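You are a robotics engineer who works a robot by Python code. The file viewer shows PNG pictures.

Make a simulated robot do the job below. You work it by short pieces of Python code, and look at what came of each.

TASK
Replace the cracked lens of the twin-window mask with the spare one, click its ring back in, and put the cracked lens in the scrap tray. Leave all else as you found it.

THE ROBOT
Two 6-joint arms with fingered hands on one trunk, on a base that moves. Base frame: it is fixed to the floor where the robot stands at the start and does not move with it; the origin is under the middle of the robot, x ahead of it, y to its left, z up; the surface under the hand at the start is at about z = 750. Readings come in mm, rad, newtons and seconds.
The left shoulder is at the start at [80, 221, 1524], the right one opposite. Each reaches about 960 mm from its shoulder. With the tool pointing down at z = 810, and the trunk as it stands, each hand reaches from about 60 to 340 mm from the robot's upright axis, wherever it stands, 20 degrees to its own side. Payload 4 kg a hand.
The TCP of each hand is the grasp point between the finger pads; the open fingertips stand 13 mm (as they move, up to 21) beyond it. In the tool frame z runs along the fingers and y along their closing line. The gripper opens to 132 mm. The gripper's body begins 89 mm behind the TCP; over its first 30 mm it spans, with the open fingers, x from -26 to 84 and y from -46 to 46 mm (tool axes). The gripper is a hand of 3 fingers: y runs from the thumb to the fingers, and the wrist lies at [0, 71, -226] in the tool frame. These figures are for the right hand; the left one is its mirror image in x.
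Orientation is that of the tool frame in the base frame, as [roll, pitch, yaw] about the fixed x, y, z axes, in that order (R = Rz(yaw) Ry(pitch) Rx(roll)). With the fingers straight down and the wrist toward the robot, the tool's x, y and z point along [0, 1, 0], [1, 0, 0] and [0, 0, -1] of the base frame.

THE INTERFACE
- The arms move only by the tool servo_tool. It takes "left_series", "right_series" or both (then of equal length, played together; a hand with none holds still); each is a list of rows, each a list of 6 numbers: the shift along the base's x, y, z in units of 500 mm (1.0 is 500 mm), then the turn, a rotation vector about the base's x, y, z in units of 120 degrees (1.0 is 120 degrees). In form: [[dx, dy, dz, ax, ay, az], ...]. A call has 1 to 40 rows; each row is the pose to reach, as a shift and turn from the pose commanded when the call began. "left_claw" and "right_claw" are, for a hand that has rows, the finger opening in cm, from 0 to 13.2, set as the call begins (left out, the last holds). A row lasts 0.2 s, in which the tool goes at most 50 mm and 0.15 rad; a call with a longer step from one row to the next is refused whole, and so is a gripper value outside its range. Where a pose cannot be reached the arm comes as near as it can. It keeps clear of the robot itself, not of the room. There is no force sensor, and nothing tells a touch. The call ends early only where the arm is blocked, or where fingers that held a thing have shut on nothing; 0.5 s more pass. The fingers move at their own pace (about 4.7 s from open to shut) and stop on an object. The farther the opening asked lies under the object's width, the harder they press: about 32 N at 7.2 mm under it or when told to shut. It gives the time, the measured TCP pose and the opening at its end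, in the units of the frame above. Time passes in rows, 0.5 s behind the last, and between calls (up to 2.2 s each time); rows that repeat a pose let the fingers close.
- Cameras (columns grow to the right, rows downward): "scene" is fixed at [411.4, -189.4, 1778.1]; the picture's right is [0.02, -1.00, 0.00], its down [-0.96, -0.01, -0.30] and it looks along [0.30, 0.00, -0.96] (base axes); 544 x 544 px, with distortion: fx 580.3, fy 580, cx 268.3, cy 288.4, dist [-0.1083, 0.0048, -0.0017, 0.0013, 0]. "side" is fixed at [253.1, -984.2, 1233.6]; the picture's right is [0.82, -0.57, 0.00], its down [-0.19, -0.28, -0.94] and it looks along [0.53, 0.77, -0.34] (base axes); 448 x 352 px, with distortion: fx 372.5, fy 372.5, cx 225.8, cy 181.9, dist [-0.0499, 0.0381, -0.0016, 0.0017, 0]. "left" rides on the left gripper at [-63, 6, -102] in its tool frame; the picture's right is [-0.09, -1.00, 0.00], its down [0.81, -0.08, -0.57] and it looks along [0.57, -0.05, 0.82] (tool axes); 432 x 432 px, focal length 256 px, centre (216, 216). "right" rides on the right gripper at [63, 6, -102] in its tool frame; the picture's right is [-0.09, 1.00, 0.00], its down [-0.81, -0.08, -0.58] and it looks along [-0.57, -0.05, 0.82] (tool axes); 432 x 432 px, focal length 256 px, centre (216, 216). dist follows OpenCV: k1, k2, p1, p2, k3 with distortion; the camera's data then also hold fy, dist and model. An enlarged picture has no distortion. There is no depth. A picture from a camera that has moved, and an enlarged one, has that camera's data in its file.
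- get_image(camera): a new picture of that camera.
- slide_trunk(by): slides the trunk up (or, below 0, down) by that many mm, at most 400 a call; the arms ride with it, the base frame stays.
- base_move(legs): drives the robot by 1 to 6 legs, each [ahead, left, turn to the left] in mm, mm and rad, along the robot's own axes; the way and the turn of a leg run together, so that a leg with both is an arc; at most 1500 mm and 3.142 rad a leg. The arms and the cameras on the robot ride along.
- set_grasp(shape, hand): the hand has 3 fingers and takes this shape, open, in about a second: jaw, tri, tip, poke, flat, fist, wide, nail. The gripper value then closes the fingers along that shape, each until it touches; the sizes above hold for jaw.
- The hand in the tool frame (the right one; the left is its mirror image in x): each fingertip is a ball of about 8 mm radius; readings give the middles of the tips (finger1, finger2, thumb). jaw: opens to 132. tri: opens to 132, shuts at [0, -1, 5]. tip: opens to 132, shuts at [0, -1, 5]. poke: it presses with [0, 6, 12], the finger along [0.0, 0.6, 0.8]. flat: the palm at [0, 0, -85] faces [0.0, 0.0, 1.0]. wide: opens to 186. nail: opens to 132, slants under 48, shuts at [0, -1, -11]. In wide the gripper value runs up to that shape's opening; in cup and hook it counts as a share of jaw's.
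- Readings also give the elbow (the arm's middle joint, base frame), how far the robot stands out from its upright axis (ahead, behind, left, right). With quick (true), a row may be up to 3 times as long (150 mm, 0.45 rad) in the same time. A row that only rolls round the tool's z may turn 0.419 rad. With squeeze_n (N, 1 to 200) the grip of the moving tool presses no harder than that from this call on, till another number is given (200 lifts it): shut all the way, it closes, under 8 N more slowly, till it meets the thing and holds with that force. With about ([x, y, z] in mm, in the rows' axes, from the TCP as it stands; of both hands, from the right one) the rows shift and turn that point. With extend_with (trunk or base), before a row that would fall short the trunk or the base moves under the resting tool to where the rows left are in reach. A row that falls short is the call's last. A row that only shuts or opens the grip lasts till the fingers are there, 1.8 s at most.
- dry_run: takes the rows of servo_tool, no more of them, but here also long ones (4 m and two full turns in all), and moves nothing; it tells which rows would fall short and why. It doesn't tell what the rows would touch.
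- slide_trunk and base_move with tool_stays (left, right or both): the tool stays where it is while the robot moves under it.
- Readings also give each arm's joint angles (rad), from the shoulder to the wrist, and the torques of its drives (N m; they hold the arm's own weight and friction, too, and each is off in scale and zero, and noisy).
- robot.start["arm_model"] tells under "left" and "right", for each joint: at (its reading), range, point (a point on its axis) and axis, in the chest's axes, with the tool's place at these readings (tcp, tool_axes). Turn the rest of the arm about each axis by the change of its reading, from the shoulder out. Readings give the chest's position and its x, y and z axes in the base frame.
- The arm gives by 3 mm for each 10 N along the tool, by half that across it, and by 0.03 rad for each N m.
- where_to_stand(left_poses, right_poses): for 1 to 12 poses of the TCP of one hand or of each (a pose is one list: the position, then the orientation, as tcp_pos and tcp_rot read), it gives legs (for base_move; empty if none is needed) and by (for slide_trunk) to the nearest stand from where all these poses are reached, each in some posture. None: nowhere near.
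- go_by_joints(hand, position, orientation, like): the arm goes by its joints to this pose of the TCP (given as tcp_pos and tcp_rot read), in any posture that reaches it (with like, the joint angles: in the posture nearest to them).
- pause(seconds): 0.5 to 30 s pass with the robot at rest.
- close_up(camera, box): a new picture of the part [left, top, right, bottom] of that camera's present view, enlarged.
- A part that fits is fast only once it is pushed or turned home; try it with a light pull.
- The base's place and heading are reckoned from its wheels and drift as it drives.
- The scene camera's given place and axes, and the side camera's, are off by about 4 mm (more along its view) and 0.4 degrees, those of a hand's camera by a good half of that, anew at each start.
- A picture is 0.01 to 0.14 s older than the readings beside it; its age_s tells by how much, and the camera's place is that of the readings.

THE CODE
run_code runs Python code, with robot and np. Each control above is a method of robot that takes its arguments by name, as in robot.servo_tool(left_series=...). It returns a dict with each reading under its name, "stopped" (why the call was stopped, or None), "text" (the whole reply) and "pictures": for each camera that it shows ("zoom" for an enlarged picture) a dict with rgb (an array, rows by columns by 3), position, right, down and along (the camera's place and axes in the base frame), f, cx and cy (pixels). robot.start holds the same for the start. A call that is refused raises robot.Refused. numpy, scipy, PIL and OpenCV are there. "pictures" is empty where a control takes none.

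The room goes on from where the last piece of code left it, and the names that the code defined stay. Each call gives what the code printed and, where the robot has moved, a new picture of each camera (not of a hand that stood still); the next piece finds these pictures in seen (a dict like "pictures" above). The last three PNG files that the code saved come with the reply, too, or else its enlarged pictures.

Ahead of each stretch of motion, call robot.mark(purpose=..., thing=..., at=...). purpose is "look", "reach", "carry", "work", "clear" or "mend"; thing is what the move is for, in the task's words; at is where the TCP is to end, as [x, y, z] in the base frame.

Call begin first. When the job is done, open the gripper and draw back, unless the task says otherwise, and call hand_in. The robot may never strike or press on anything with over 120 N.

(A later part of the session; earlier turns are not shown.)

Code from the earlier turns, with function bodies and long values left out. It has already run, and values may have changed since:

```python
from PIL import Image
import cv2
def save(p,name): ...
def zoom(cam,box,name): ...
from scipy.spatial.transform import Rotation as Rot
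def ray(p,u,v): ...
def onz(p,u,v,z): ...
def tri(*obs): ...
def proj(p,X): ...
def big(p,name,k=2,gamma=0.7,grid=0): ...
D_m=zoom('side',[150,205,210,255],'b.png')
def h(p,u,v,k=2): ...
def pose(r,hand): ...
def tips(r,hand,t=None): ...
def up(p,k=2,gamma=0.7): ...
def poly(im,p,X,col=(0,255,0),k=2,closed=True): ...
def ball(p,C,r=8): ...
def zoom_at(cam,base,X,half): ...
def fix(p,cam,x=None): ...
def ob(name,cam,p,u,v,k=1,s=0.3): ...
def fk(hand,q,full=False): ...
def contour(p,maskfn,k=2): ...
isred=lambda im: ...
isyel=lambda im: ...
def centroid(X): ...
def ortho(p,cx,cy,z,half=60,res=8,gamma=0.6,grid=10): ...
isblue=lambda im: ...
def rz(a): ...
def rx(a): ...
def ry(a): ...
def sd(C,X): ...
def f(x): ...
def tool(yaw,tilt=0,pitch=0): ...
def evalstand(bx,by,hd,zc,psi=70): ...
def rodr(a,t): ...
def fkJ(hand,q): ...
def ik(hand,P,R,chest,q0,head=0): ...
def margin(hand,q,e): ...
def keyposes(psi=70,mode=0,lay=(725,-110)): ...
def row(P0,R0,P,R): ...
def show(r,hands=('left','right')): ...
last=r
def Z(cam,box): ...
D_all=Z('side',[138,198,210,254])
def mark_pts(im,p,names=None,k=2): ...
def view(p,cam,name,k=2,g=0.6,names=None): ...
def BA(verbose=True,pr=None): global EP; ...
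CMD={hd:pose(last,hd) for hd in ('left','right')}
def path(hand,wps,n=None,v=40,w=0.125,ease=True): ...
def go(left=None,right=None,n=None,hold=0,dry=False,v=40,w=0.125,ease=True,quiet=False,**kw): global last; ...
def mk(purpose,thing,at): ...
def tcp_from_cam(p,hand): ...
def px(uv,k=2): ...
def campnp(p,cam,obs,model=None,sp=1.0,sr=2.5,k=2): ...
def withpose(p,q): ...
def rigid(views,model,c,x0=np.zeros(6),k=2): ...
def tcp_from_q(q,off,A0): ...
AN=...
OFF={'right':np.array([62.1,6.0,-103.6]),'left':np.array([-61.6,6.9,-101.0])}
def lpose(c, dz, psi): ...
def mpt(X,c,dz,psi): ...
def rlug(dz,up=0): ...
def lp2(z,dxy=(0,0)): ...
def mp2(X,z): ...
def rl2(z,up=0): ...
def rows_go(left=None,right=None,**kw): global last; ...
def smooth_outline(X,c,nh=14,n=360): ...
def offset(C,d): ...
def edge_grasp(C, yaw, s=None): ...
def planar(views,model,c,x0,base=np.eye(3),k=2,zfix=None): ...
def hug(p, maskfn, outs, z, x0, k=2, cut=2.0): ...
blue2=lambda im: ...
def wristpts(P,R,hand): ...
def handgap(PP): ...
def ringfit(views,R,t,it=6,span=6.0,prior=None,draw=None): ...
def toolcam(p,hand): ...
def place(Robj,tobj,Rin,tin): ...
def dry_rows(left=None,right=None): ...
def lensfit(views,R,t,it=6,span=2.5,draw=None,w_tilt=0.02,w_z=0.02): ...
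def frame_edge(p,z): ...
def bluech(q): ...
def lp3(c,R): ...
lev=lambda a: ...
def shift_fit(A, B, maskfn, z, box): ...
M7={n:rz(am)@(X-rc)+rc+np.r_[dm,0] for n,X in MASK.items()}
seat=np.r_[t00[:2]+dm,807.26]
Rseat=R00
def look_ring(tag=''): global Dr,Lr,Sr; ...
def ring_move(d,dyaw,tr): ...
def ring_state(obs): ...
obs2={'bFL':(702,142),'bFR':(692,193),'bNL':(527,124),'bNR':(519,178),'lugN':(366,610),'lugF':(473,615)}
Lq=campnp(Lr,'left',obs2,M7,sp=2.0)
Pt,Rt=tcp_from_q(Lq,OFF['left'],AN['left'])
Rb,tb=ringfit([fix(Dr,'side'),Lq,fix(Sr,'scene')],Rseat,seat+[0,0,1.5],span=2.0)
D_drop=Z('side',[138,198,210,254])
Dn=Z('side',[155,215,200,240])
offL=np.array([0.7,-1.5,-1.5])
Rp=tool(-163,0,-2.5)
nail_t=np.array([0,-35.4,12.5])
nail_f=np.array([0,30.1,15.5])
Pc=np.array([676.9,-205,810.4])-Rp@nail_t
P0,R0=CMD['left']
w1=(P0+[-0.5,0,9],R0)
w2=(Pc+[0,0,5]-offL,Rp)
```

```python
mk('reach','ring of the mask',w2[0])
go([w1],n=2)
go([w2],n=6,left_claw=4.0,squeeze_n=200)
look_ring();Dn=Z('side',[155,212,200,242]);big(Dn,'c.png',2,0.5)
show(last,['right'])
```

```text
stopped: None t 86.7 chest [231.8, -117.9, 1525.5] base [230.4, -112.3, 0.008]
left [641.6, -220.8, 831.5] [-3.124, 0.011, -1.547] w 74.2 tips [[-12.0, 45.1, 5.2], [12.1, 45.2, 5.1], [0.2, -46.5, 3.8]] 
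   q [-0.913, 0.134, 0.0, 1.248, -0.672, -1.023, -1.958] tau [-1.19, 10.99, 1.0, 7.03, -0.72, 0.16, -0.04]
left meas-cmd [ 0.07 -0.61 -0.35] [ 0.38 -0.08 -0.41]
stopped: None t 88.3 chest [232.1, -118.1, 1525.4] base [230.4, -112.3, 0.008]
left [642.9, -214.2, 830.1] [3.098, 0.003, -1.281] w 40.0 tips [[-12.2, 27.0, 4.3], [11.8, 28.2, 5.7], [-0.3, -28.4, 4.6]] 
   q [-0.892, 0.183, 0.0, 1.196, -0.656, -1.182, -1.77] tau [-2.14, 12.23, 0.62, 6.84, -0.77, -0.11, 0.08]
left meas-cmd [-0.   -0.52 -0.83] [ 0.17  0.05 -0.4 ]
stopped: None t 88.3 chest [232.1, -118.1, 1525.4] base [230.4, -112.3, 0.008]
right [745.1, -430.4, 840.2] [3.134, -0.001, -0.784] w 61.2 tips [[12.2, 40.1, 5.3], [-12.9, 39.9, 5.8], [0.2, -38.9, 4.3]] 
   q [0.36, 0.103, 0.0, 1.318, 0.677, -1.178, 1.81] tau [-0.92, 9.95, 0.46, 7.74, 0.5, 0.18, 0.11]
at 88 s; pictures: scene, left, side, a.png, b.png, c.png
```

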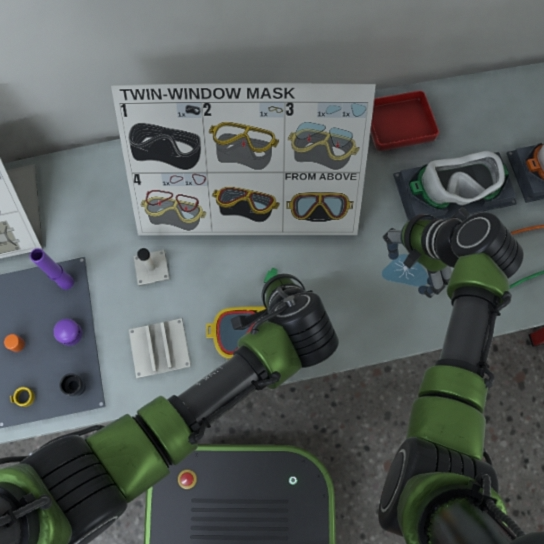

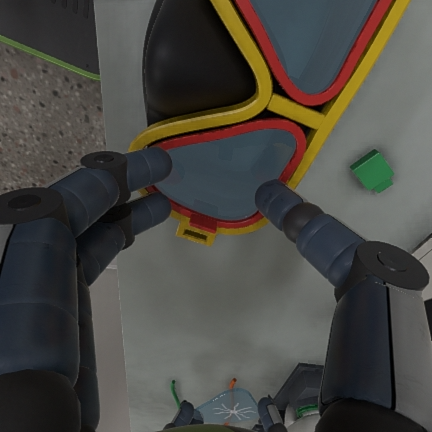

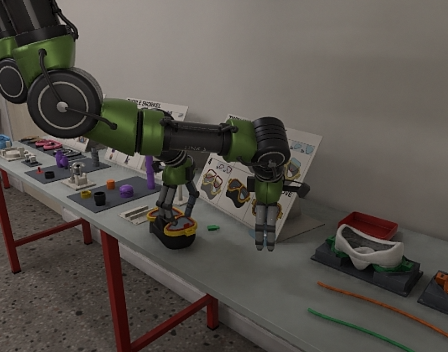

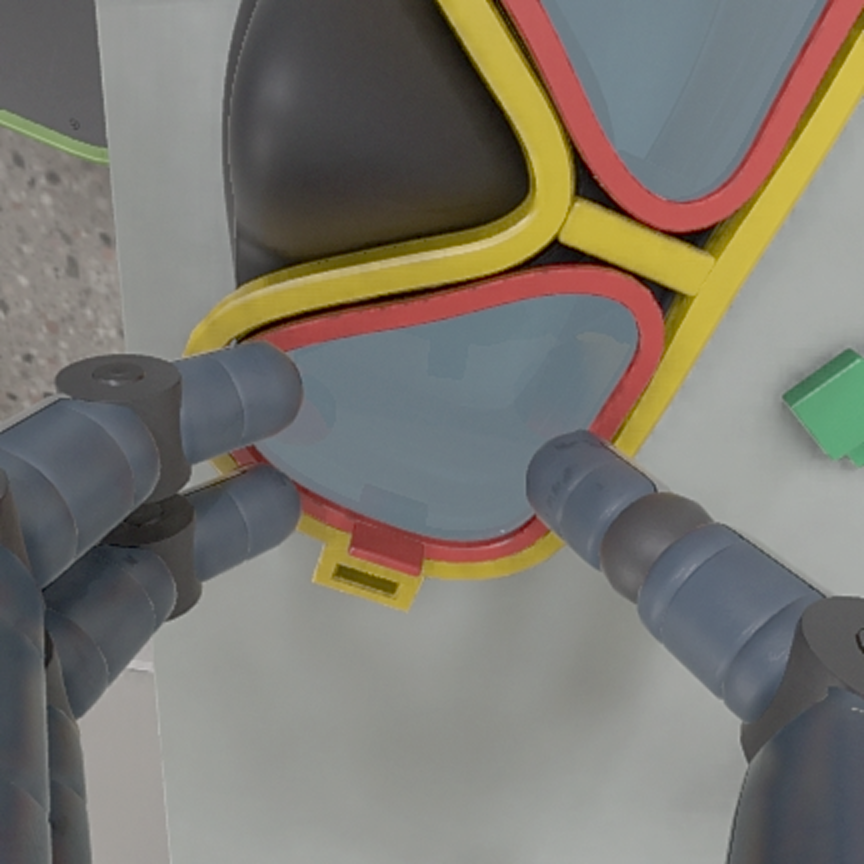

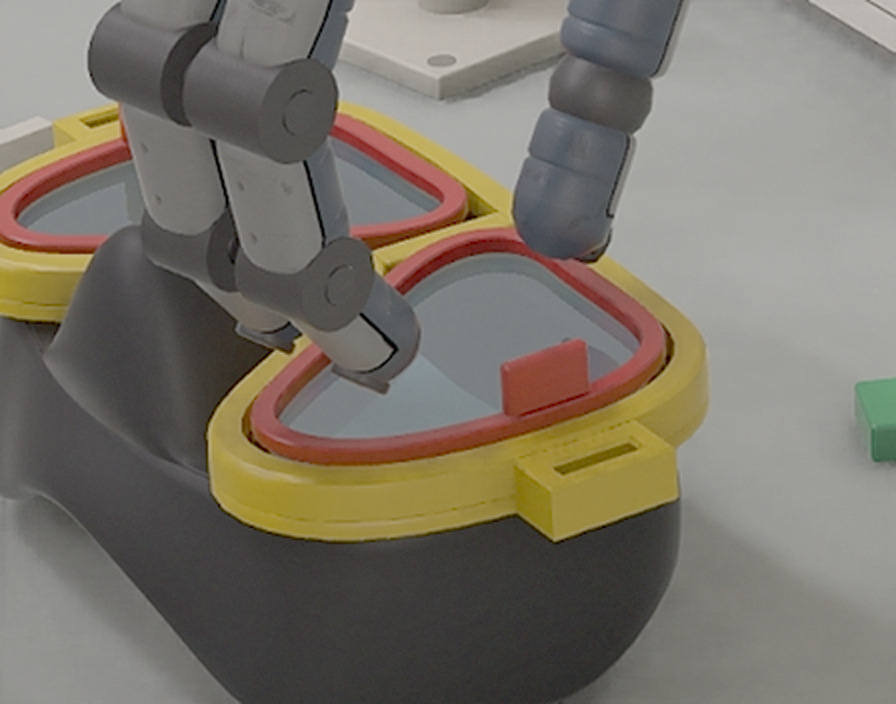

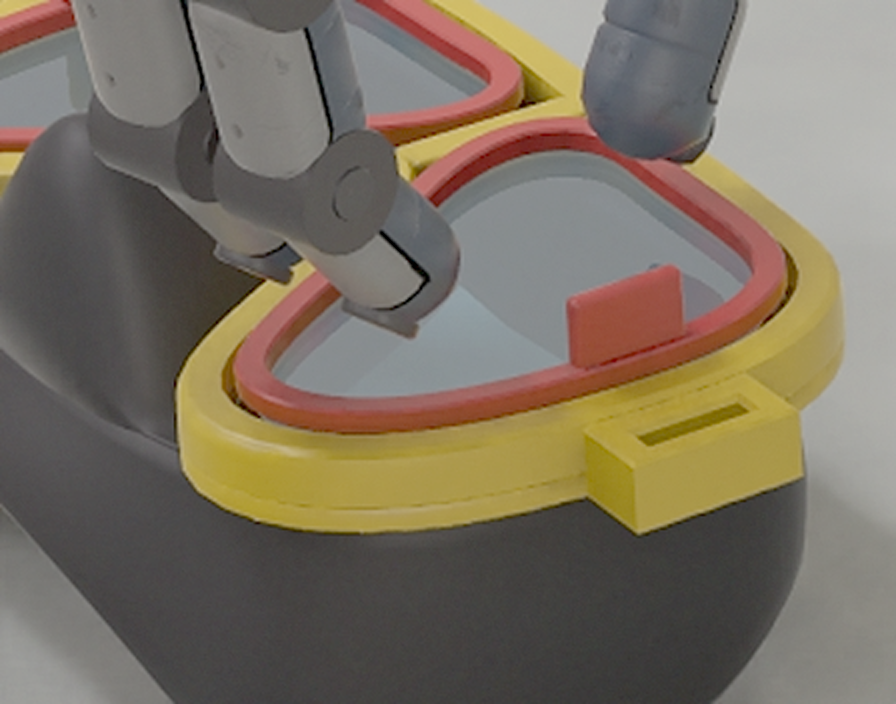

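```python
obs3={'bFL':(717,258),'bFR':(694,296),'bNL':(579,197),'bNR':(557,239),'lugN':(312,583),'lugF':(410,611)}
Lq=campnp(Lr,'left',obs3,M7,sp=2.0)
Pt,Rt=tcp_from_q(Lq,OFF['left'],AN['left']);print(Pt,Pt-CMD['left'][0],Rt)
T=np.array([[-12.1,27.6,4.8],[11.9,28.0,5.2],[-0.1,-28.6,4.3]])
Df=Z('side',[163,216,183,231]);Dt=Z('side',[180,207,200,222])
ims=[]
for D in (Df,Dt):
    q=fix(D,'side');im=up(D,2,0.5)
    for t in T: poly(im,q,ball(q,Pt+Rt@t))
    ims.append(im)
Image.fromarray(ims[0]).save('a.png');Image.fromarray(ims[1]).save('b.png')
im=up(Lr,2,0.5)
for t in T: poly(im,Lq,ball(Lq,Pt+Rt@t));print(Pt+Rt@t)
Image.fromarray(im).save('c.png')
```

```text
pnp left [ 2.57  1.64  1.21 -0.22 -1.11  4.93] rms 0.21694641671863243
[ 644.51 -215.69  830.33] [ 1.61 -2.01 -0.6 ] [[ 0.29 -0.96 -0.04]
 [-0.96 -0.29 -0.01]
 [-0.01  0.04 -1.  ]]
[ 614.43 -212.    826.76]
[ 620.88 -235.12  826.26]
[ 671.68 -207.46  824.82]
at 88 s; pictures: a.png, b.png, c.png
```

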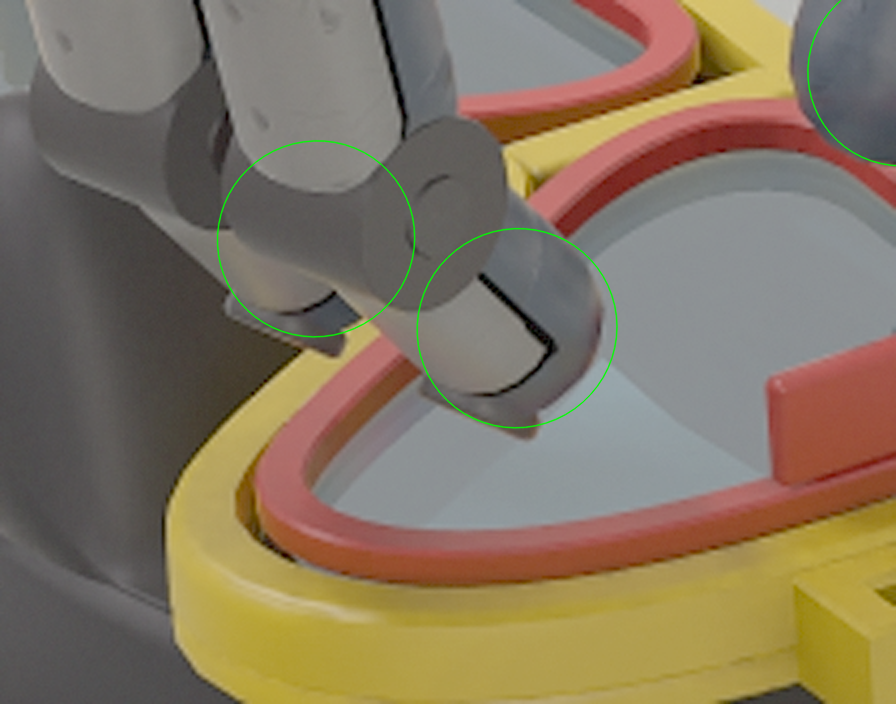

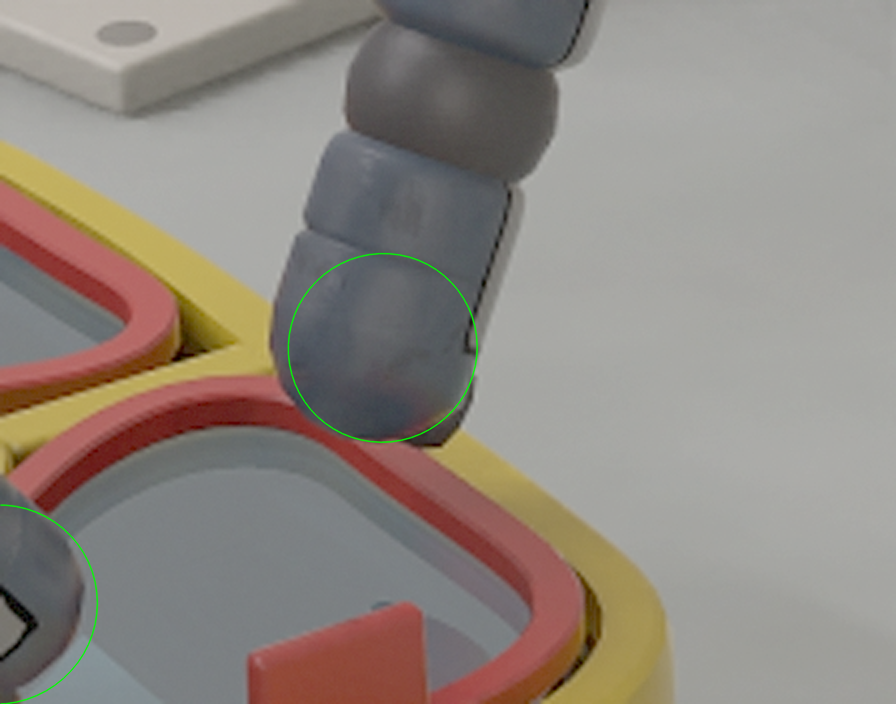

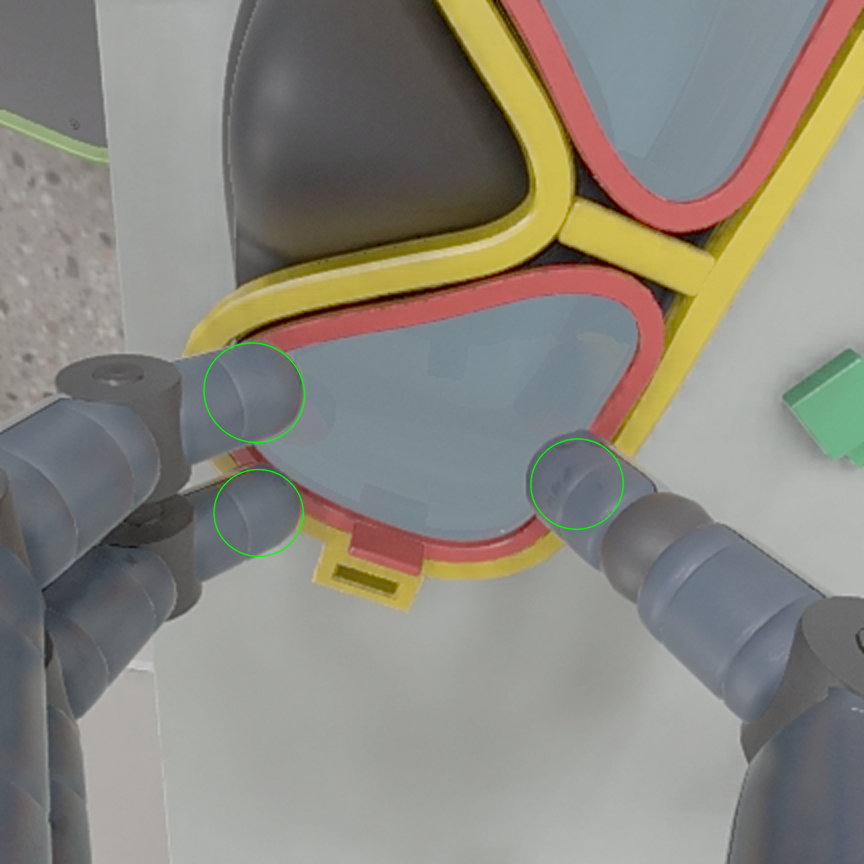

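```python
P0,R0=CMD['left'];Rp=tool(-163,0,-0.3)
c=P0+R0@[0,0,14];Ph=c-Rp@[0,0,14]
tau0=np.array(last['left_torques']) if 'left_torques' in last else None
print([k for k in last.keys() if 'left' in k])
W=[(Ph+[0,0,-d],Rp) for d in (2.5,5,7,9,11,13,14.5)]
mk('work','ring of the mask',W[-1][0])
r_hover=last
rows_go(W,left_claw=4.4)
look_ring();Dn=Z('side',[155,212,200,242]);big(Dn,'c.png',2,0.5)
```

```text
['left_tcp_pos', 'left_tcp_rot', 'left_gripper_width', 'left_shape', 'left_fingertips', 'left_joint angles', 'left_joint torques', 'left_elbow', "left joints allow a turn about the tool's z of", 'trunk travel left (down, up)']
stopped: None t 90.1 chest [230.5, -116.6, 1524.3] base [230.3, -112.3, 0.008]
left [641.4, -214.9, 821.7] [3.131, -0.001, -1.282] w 42.5 tips [[-11.5, 29.9, 4.4], [11.4, 29.6, 4.5], [-0.3, -28.4, 4.6]] 
   q [-0.909, 0.188, 0.0, 1.15, -0.702, -1.154, -1.716] tau [-1.57, 9.3, 1.03, 3.92, -0.23, 0.82, 0.31]
left meas-cmd [-0.99 -1.06  5.25] [-0.14  0.28 -0.45]
at 90 s; pictures: scene, left, side, a.png, b.png, c.png
```

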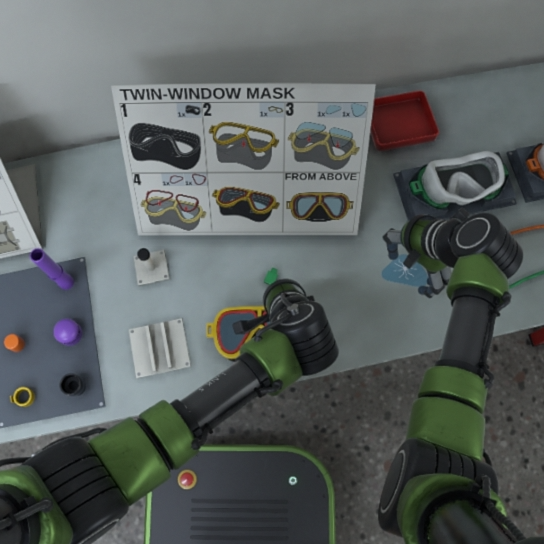

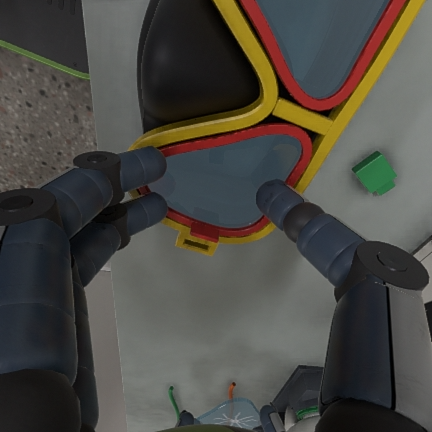

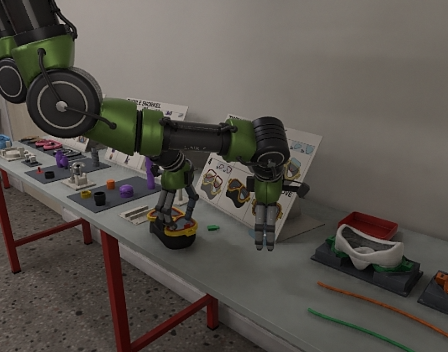

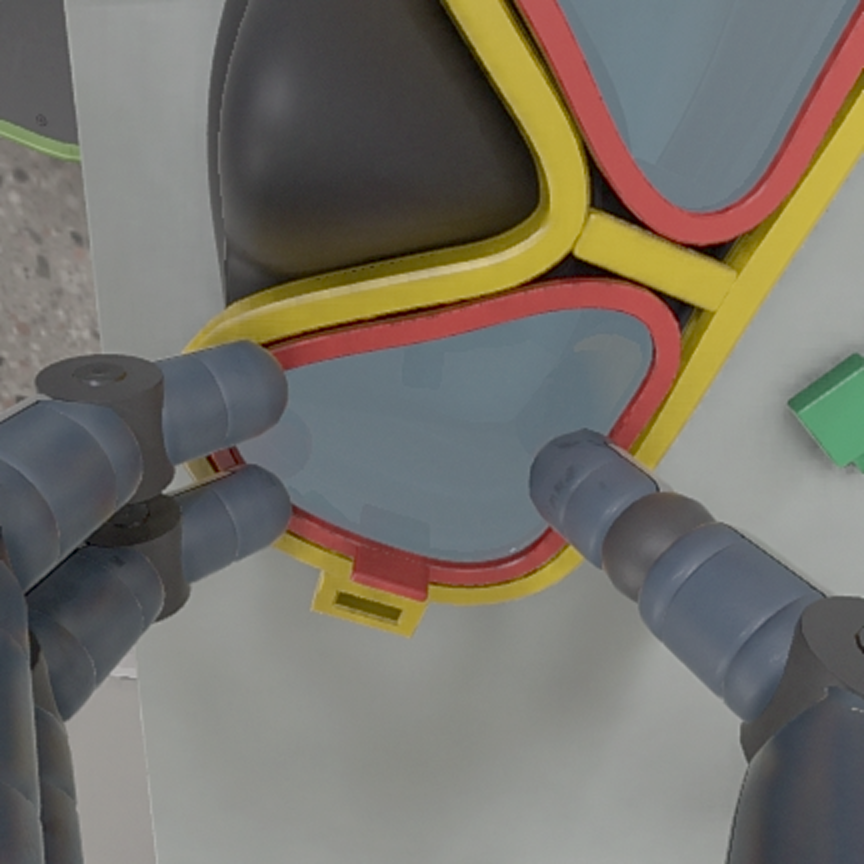

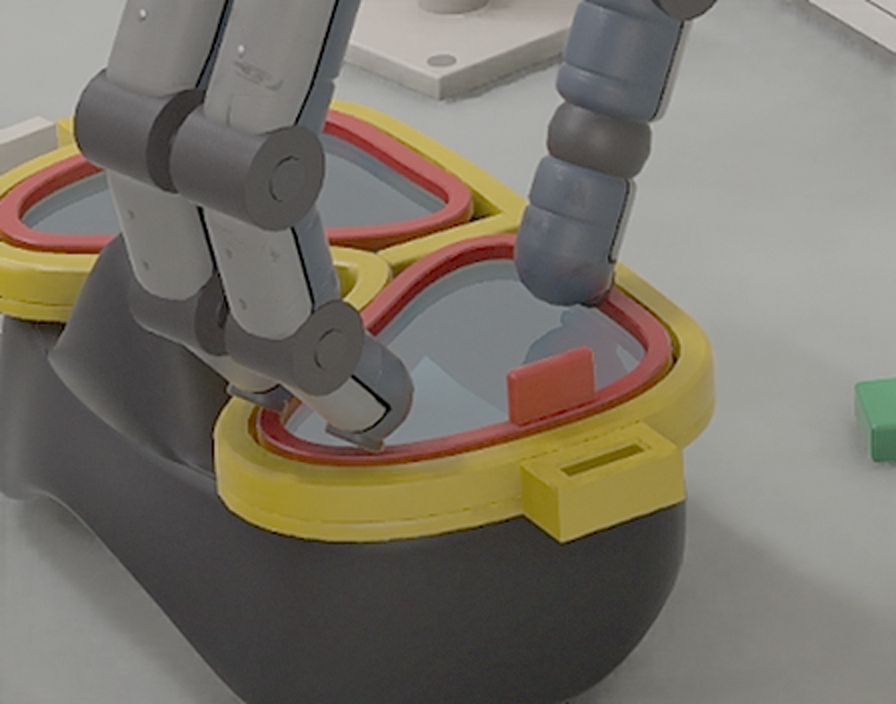

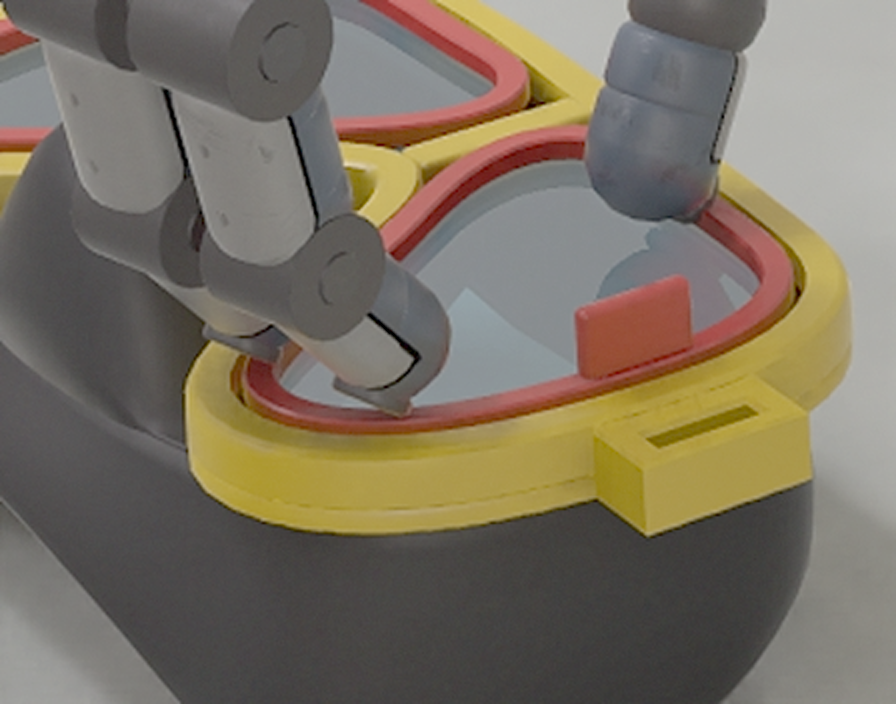

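```python
D_pr=Z('side',[138,198,210,254])
Dt=Z('side',[180,211,200,226]);big(Dt,'b.png',2,0.5)
# register on the yellow lug/frame, then stack
def reg(A,B,box):
    x0,y0,x1,y1=box
    f=lambda p:cv2.GaussianBlur((p['rgb'][...,1].astype(np.float32)-p['rgb'][...,2]),(0,0),1.0)
    m=np.zeros(A['rgb'].shape[:2],np.uint8);m[y0:y1,x0:x1]=255
    Wm=np.eye(2,3,dtype=np.float32)
    cc,Wm=cv2.findTransformECC(f(A),f(B),Wm,cv2.MOTION_TRANSLATION,(3,200,1e-6),m,1)
    return Wm
ims=[up(D_all,4,0.5)[400:980,600:1520]]
for B in (D_drop,D_pr):
    Wm=reg(D_all,B,(160,212,375,245));print(Wm[:,2])
    b=cv2.warpAffine(B['rgb'],Wm,(448,352),flags=cv2.INTER_CUBIC|cv2.WARP_INVERSE_MAP)
    ims.append(up({'rgb':b},4,0.5)[400:980,600:1520])
Image.fromarray(np.vstack([ims[0],ims[2]])).save('a.png')
obs4={'bFL':(741,274),'bFR':(715,313),'bNL':(594,208),'bNR':(572,252),'lugN':(310,610),'lugF':(413,638)}
Lq=campnp(Lr,'left',obs4,M7,sp=2.0)
Pt,Rt=tcp_from_q(Lq,OFF['left'],AN['left']);print(Pt,Pt-CMD['left'][0])
for t in last['left_fingertips'].values() if isinstance(last['left_fingertips'],dict) else last['left_fingertips']: print(t)
print(r_hover['left_joint torques'],last['left_joint torques'])
Lz=Z('left',[220,100,340,220]);big(Lz,'c.png',2,0.55)
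```

```text
[ 1.56 -0.43]
[ 4.05 -0.61]
pnp left [ 2.21  2.39  0.74 -1.72 -1.65  0.41] rms 0.24666056698401012
[ 642.77 -215.99  821.18] [ 0.38 -2.15  4.73]
[-11.5, 29.9, 4.4]
[11.4, 29.6, 4.5]
[-0.3, -28.4, 4.6]
[-2.14, 12.23, 0.62, 6.84, -0.77, -0.11, 0.08] [-1.57, 9.3, 1.03, 3.92, -0.23, 0.82, 0.31]
at 90 s; pictures: b.png, a.png, c.png
```

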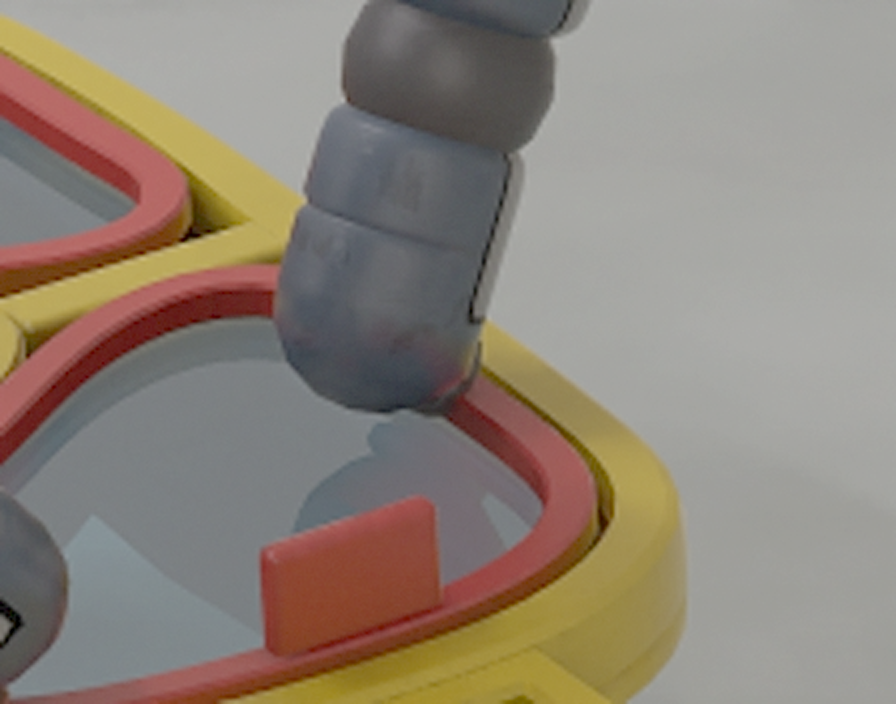

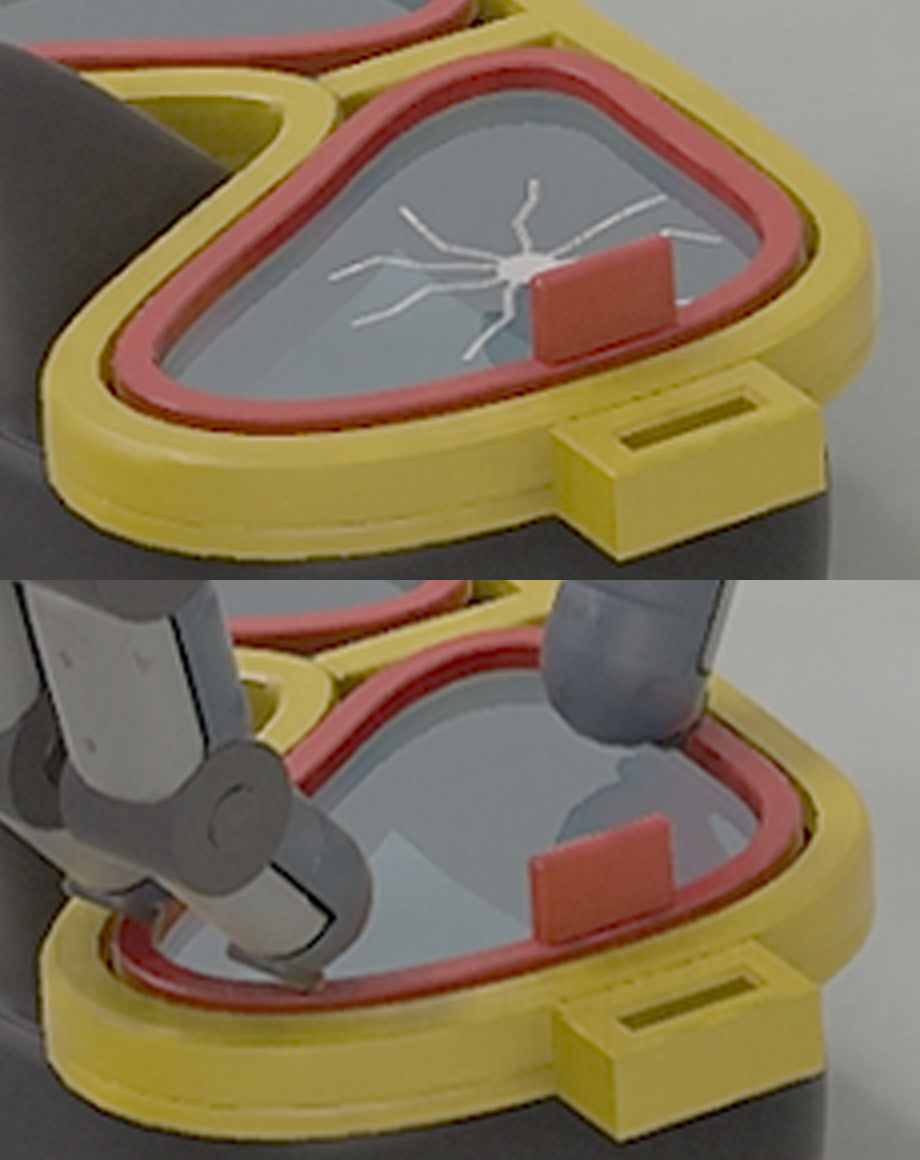

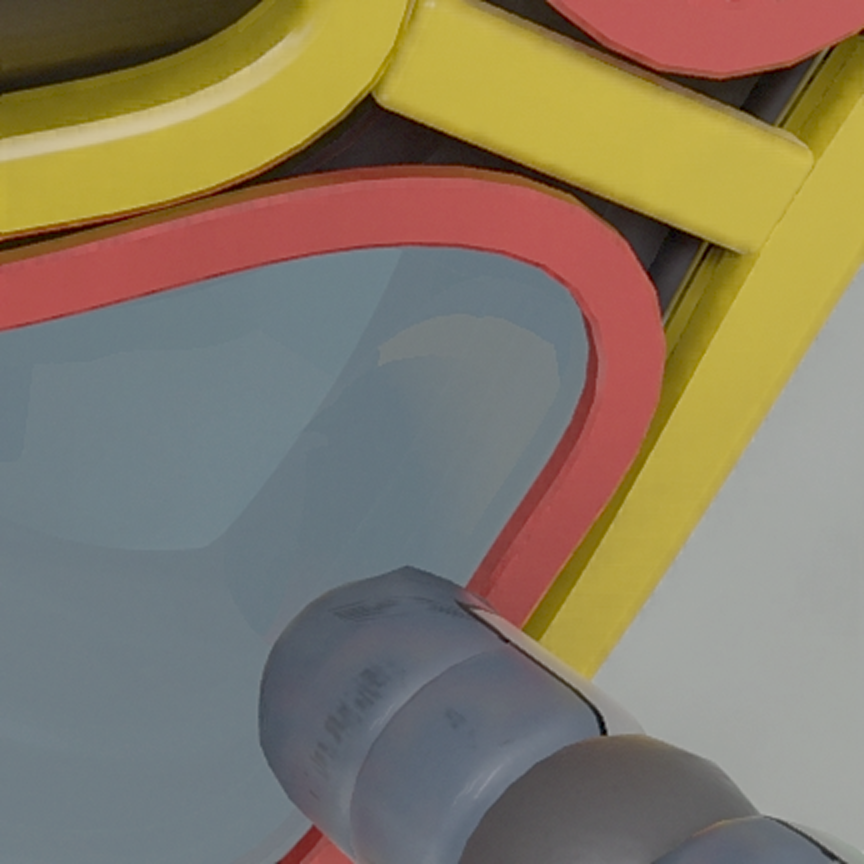

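```python
W=[(Ph+[0,0,-d],Rp) for d in (17,19.5)]
mk('work','ring of the mask',W[-1][0])
rows_go(W)
D_pr2=Z('side',[138,198,210,254])
def cmp_ring(B,name='a.png'):
    Wm=reg(D_all,B,(160,212,375,245));print('frame shift',Wm[:,2])
    b=cv2.warpAffine(B['rgb'],Wm,(448,352),flags=cv2.INTER_CUBIC|cv2.WARP_INVERSE_MAP)
    Image.fromarray(np.vstack([up(D_all,4,0.5)[400:980,600:1520],up({'rgb':b},4,0.5)[400:980,600:1520]])).save(name)
cmp_ring(D_pr2,'c.png')
if not last['stopped']:
    Pk=np.array([670.2,-209.2,820.8])
    mk('reach','tab of the ring',Pk)
    W=[(Ph+[0,0,-13],Rp),(Ph+[0,0,-5],Rp),(Ph+[2,0.5,1],Rp),(Ph+[10,2.5,3],Rp),(Pk+[-7,0,13],Rp),(Pk+[-1,0,9],Rp),(Pk+[0,0,3.5],Rp),(Pk,Rp)]
    rows_go(W)
    Lr=Z('left',[0,40,320,360]);D_rel=Z('side',[138,198,210,254]);cmp_ring(D_rel,'b.png');big(Lr,'a.png',2,0.6)
```

```text
stopped: None t 91.1 chest [228.5, -116.3, 1523.9] base [230.3, -112.3, 0.008]
left [641.8, -215.4, 821.6] [3.127, 0.001, -1.28] w 42.5 tips [[-11.5, 29.9, 4.4], [11.4, 29.6, 4.5], [0.1, -30.7, 3.9]] 
   q [-0.904, 0.195, 0.0, 1.141, -0.696, -1.15, -1.719] tau [-1.22, 5.83, 0.45, 1.15, 0.08, 1.49, 0.63]
left meas-cmd [-0.59 -1.56 10.15] [-0.1   0.53 -0.34]
frame shift [5.35 0.1 ]
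stopped: None t 93.3 chest [233.4, -117.1, 1524.8] base [230.3, -112.3, 0.008]
left [668.3, -209.8, 821.1] [3.132, 0.004, -1.278] w 44.6 tips [[-11.2, 30.9, 5.9], [12.1, 30.3, 6.2], [1.0, -32.3, 3.7]] 
   q [-0.857, 0.23, 0.0, 1.096, -0.705, -1.112, -1.745] tau [-1.64, 13.64, 0.88, 6.74, -0.93, 0.12, 0.02]
left meas-cmd [-1.9 -0.6  0.3] [ 0.15  0.31 -0.22]
frame shift [ 5.99 -0.94]
at 93 s; pictures: scene, left, side, c.png, b.png, a.png
```

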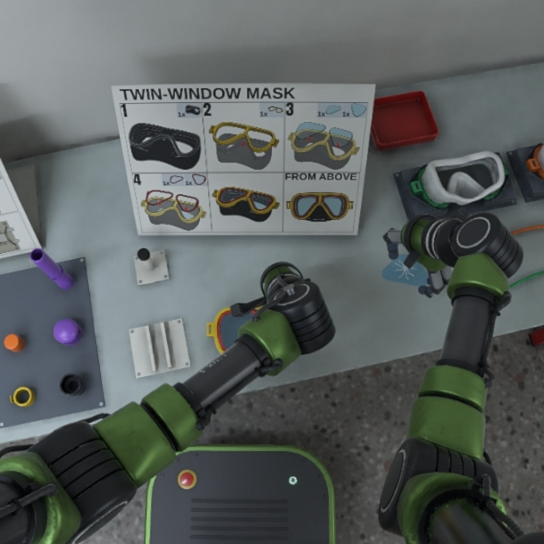

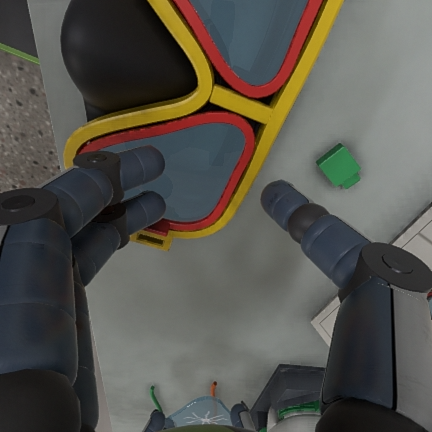

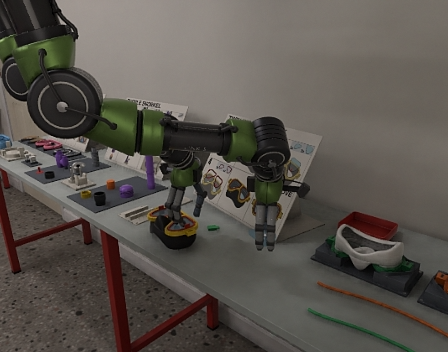

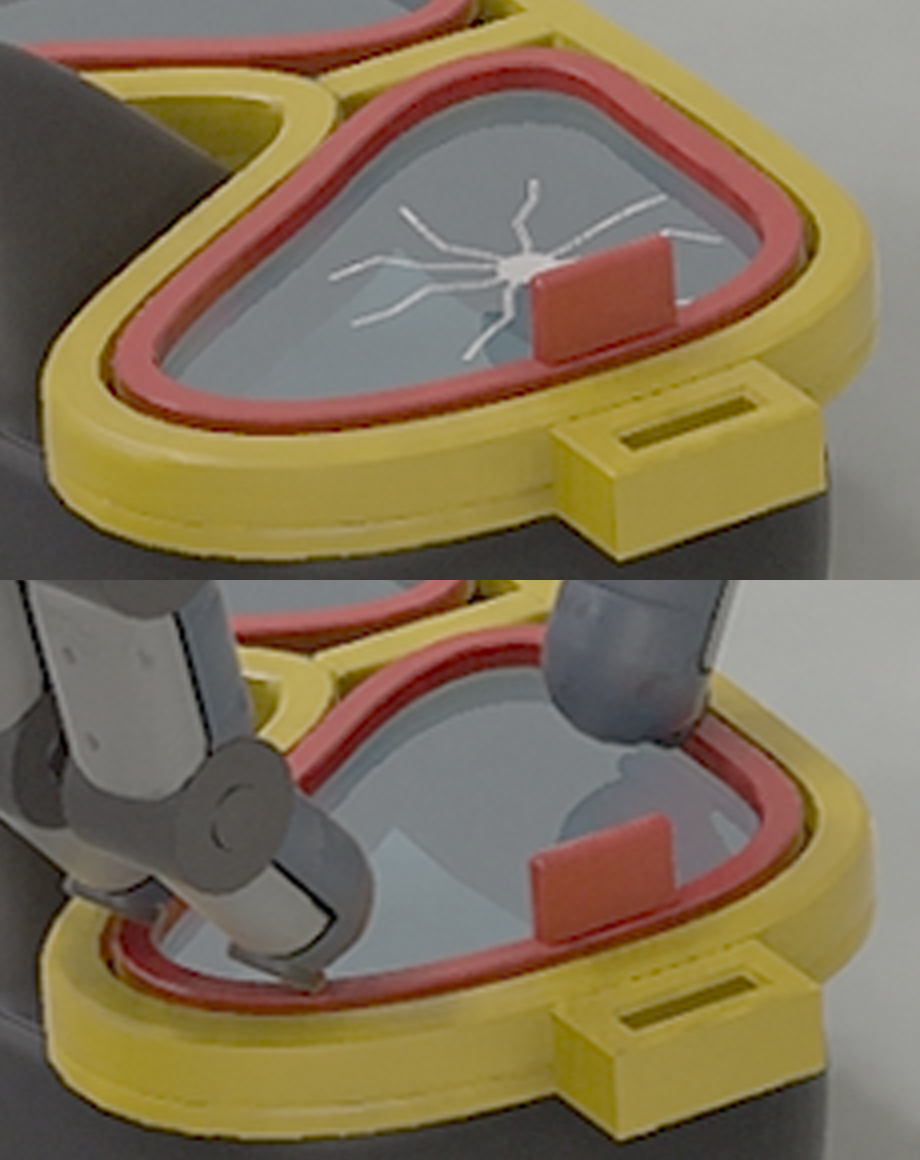

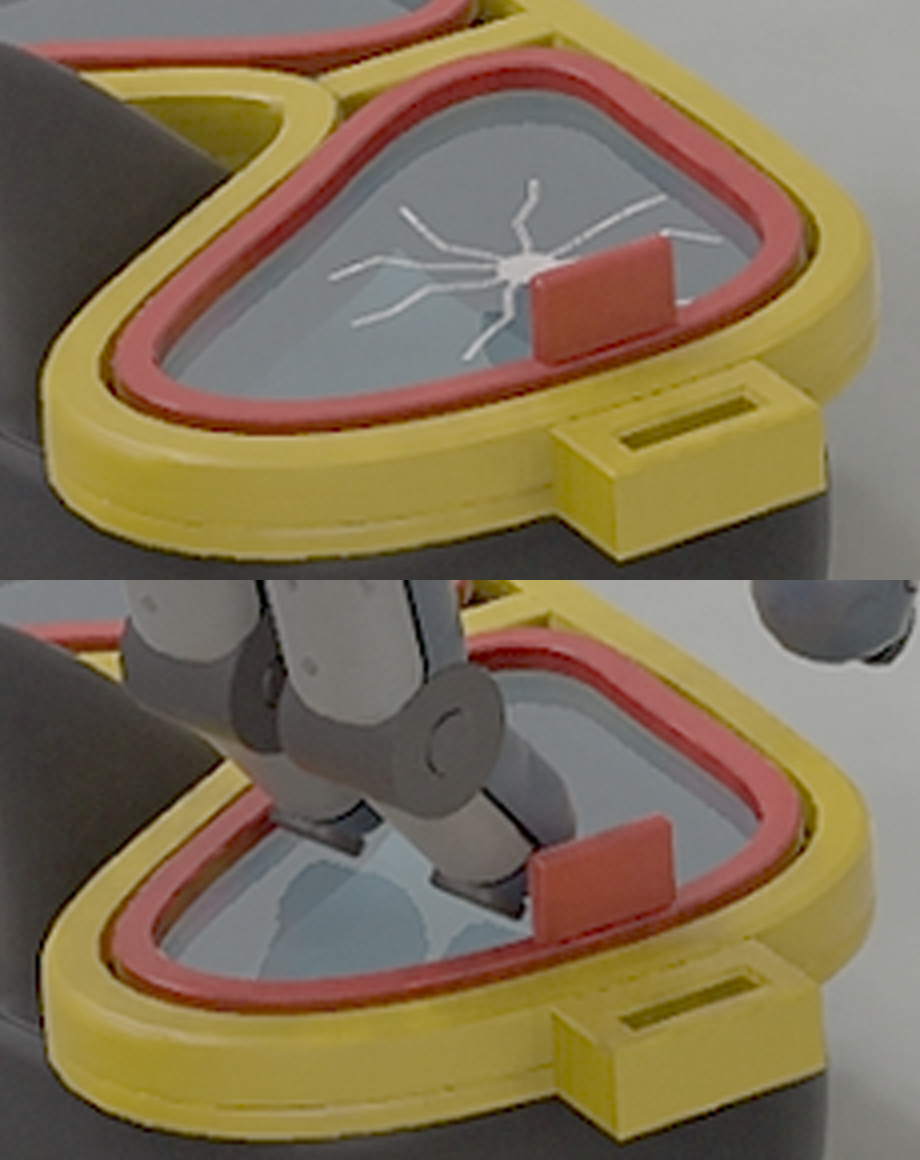

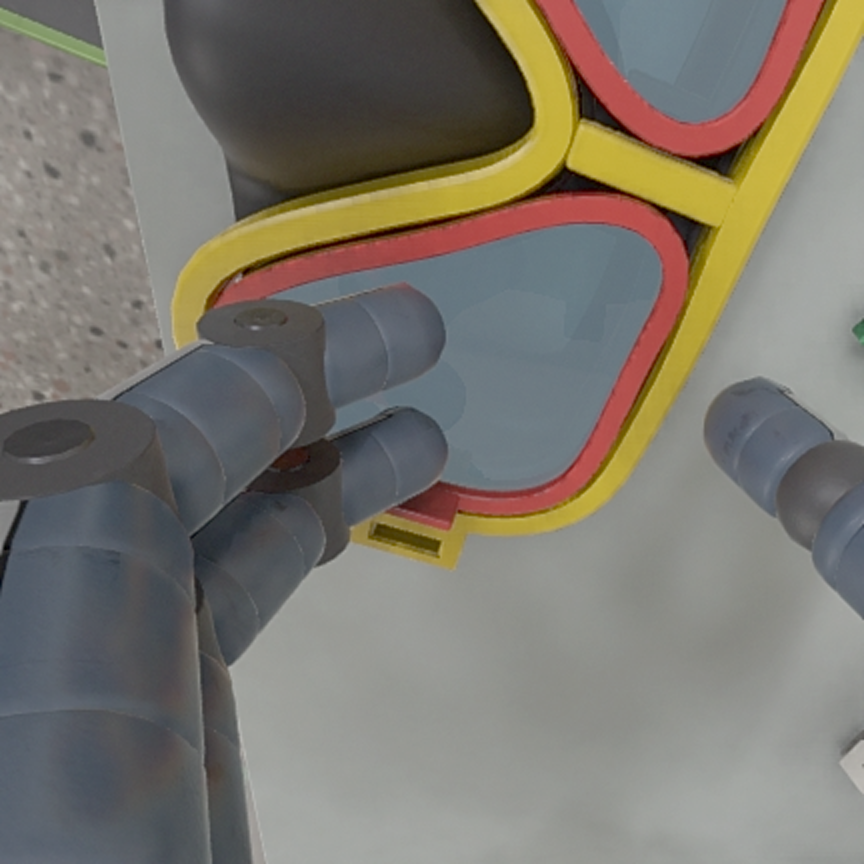

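```python
W=[(Pk+[0.3,-2.2,0],Rp),(Pk+[0.5,-4.2,0.5],Rp)]
mk('work','tab of the ring',W[-1][0])
rows_go(W)
Lr=Z('left',[0,40,320,360]);D_pull=Z('side',[138,198,210,254]);cmp_ring(D_pull,'b.png');big(Lr,'a.png',2,0.6)
```

```text
stopped: None t 94.1 chest [233.4, -117.1, 1524.8] base [230.4, -112.3, 0.008]
left [669.9, -213.9, 819.9] [3.134, 0.005, -1.278] w 44.6 tips [[-11.2, 30.9, 5.9], [12.1, 30.3, 6.2], [1.0, -32.3, 3.7]] 
   q [-0.862, 0.241, 0.0, 1.077, -0.709, -1.112, -1.737] tau [-2.56, 14.43, 0.6, 6.59, -0.72, 0.09, 0.11]
left meas-cmd [-0.8 -0.5 -1.4] [ 0.23  0.21 -0.22]
frame shift [7.32 0.02]
at 94 s; pictures: scene, left, side, b.png, a.png
```

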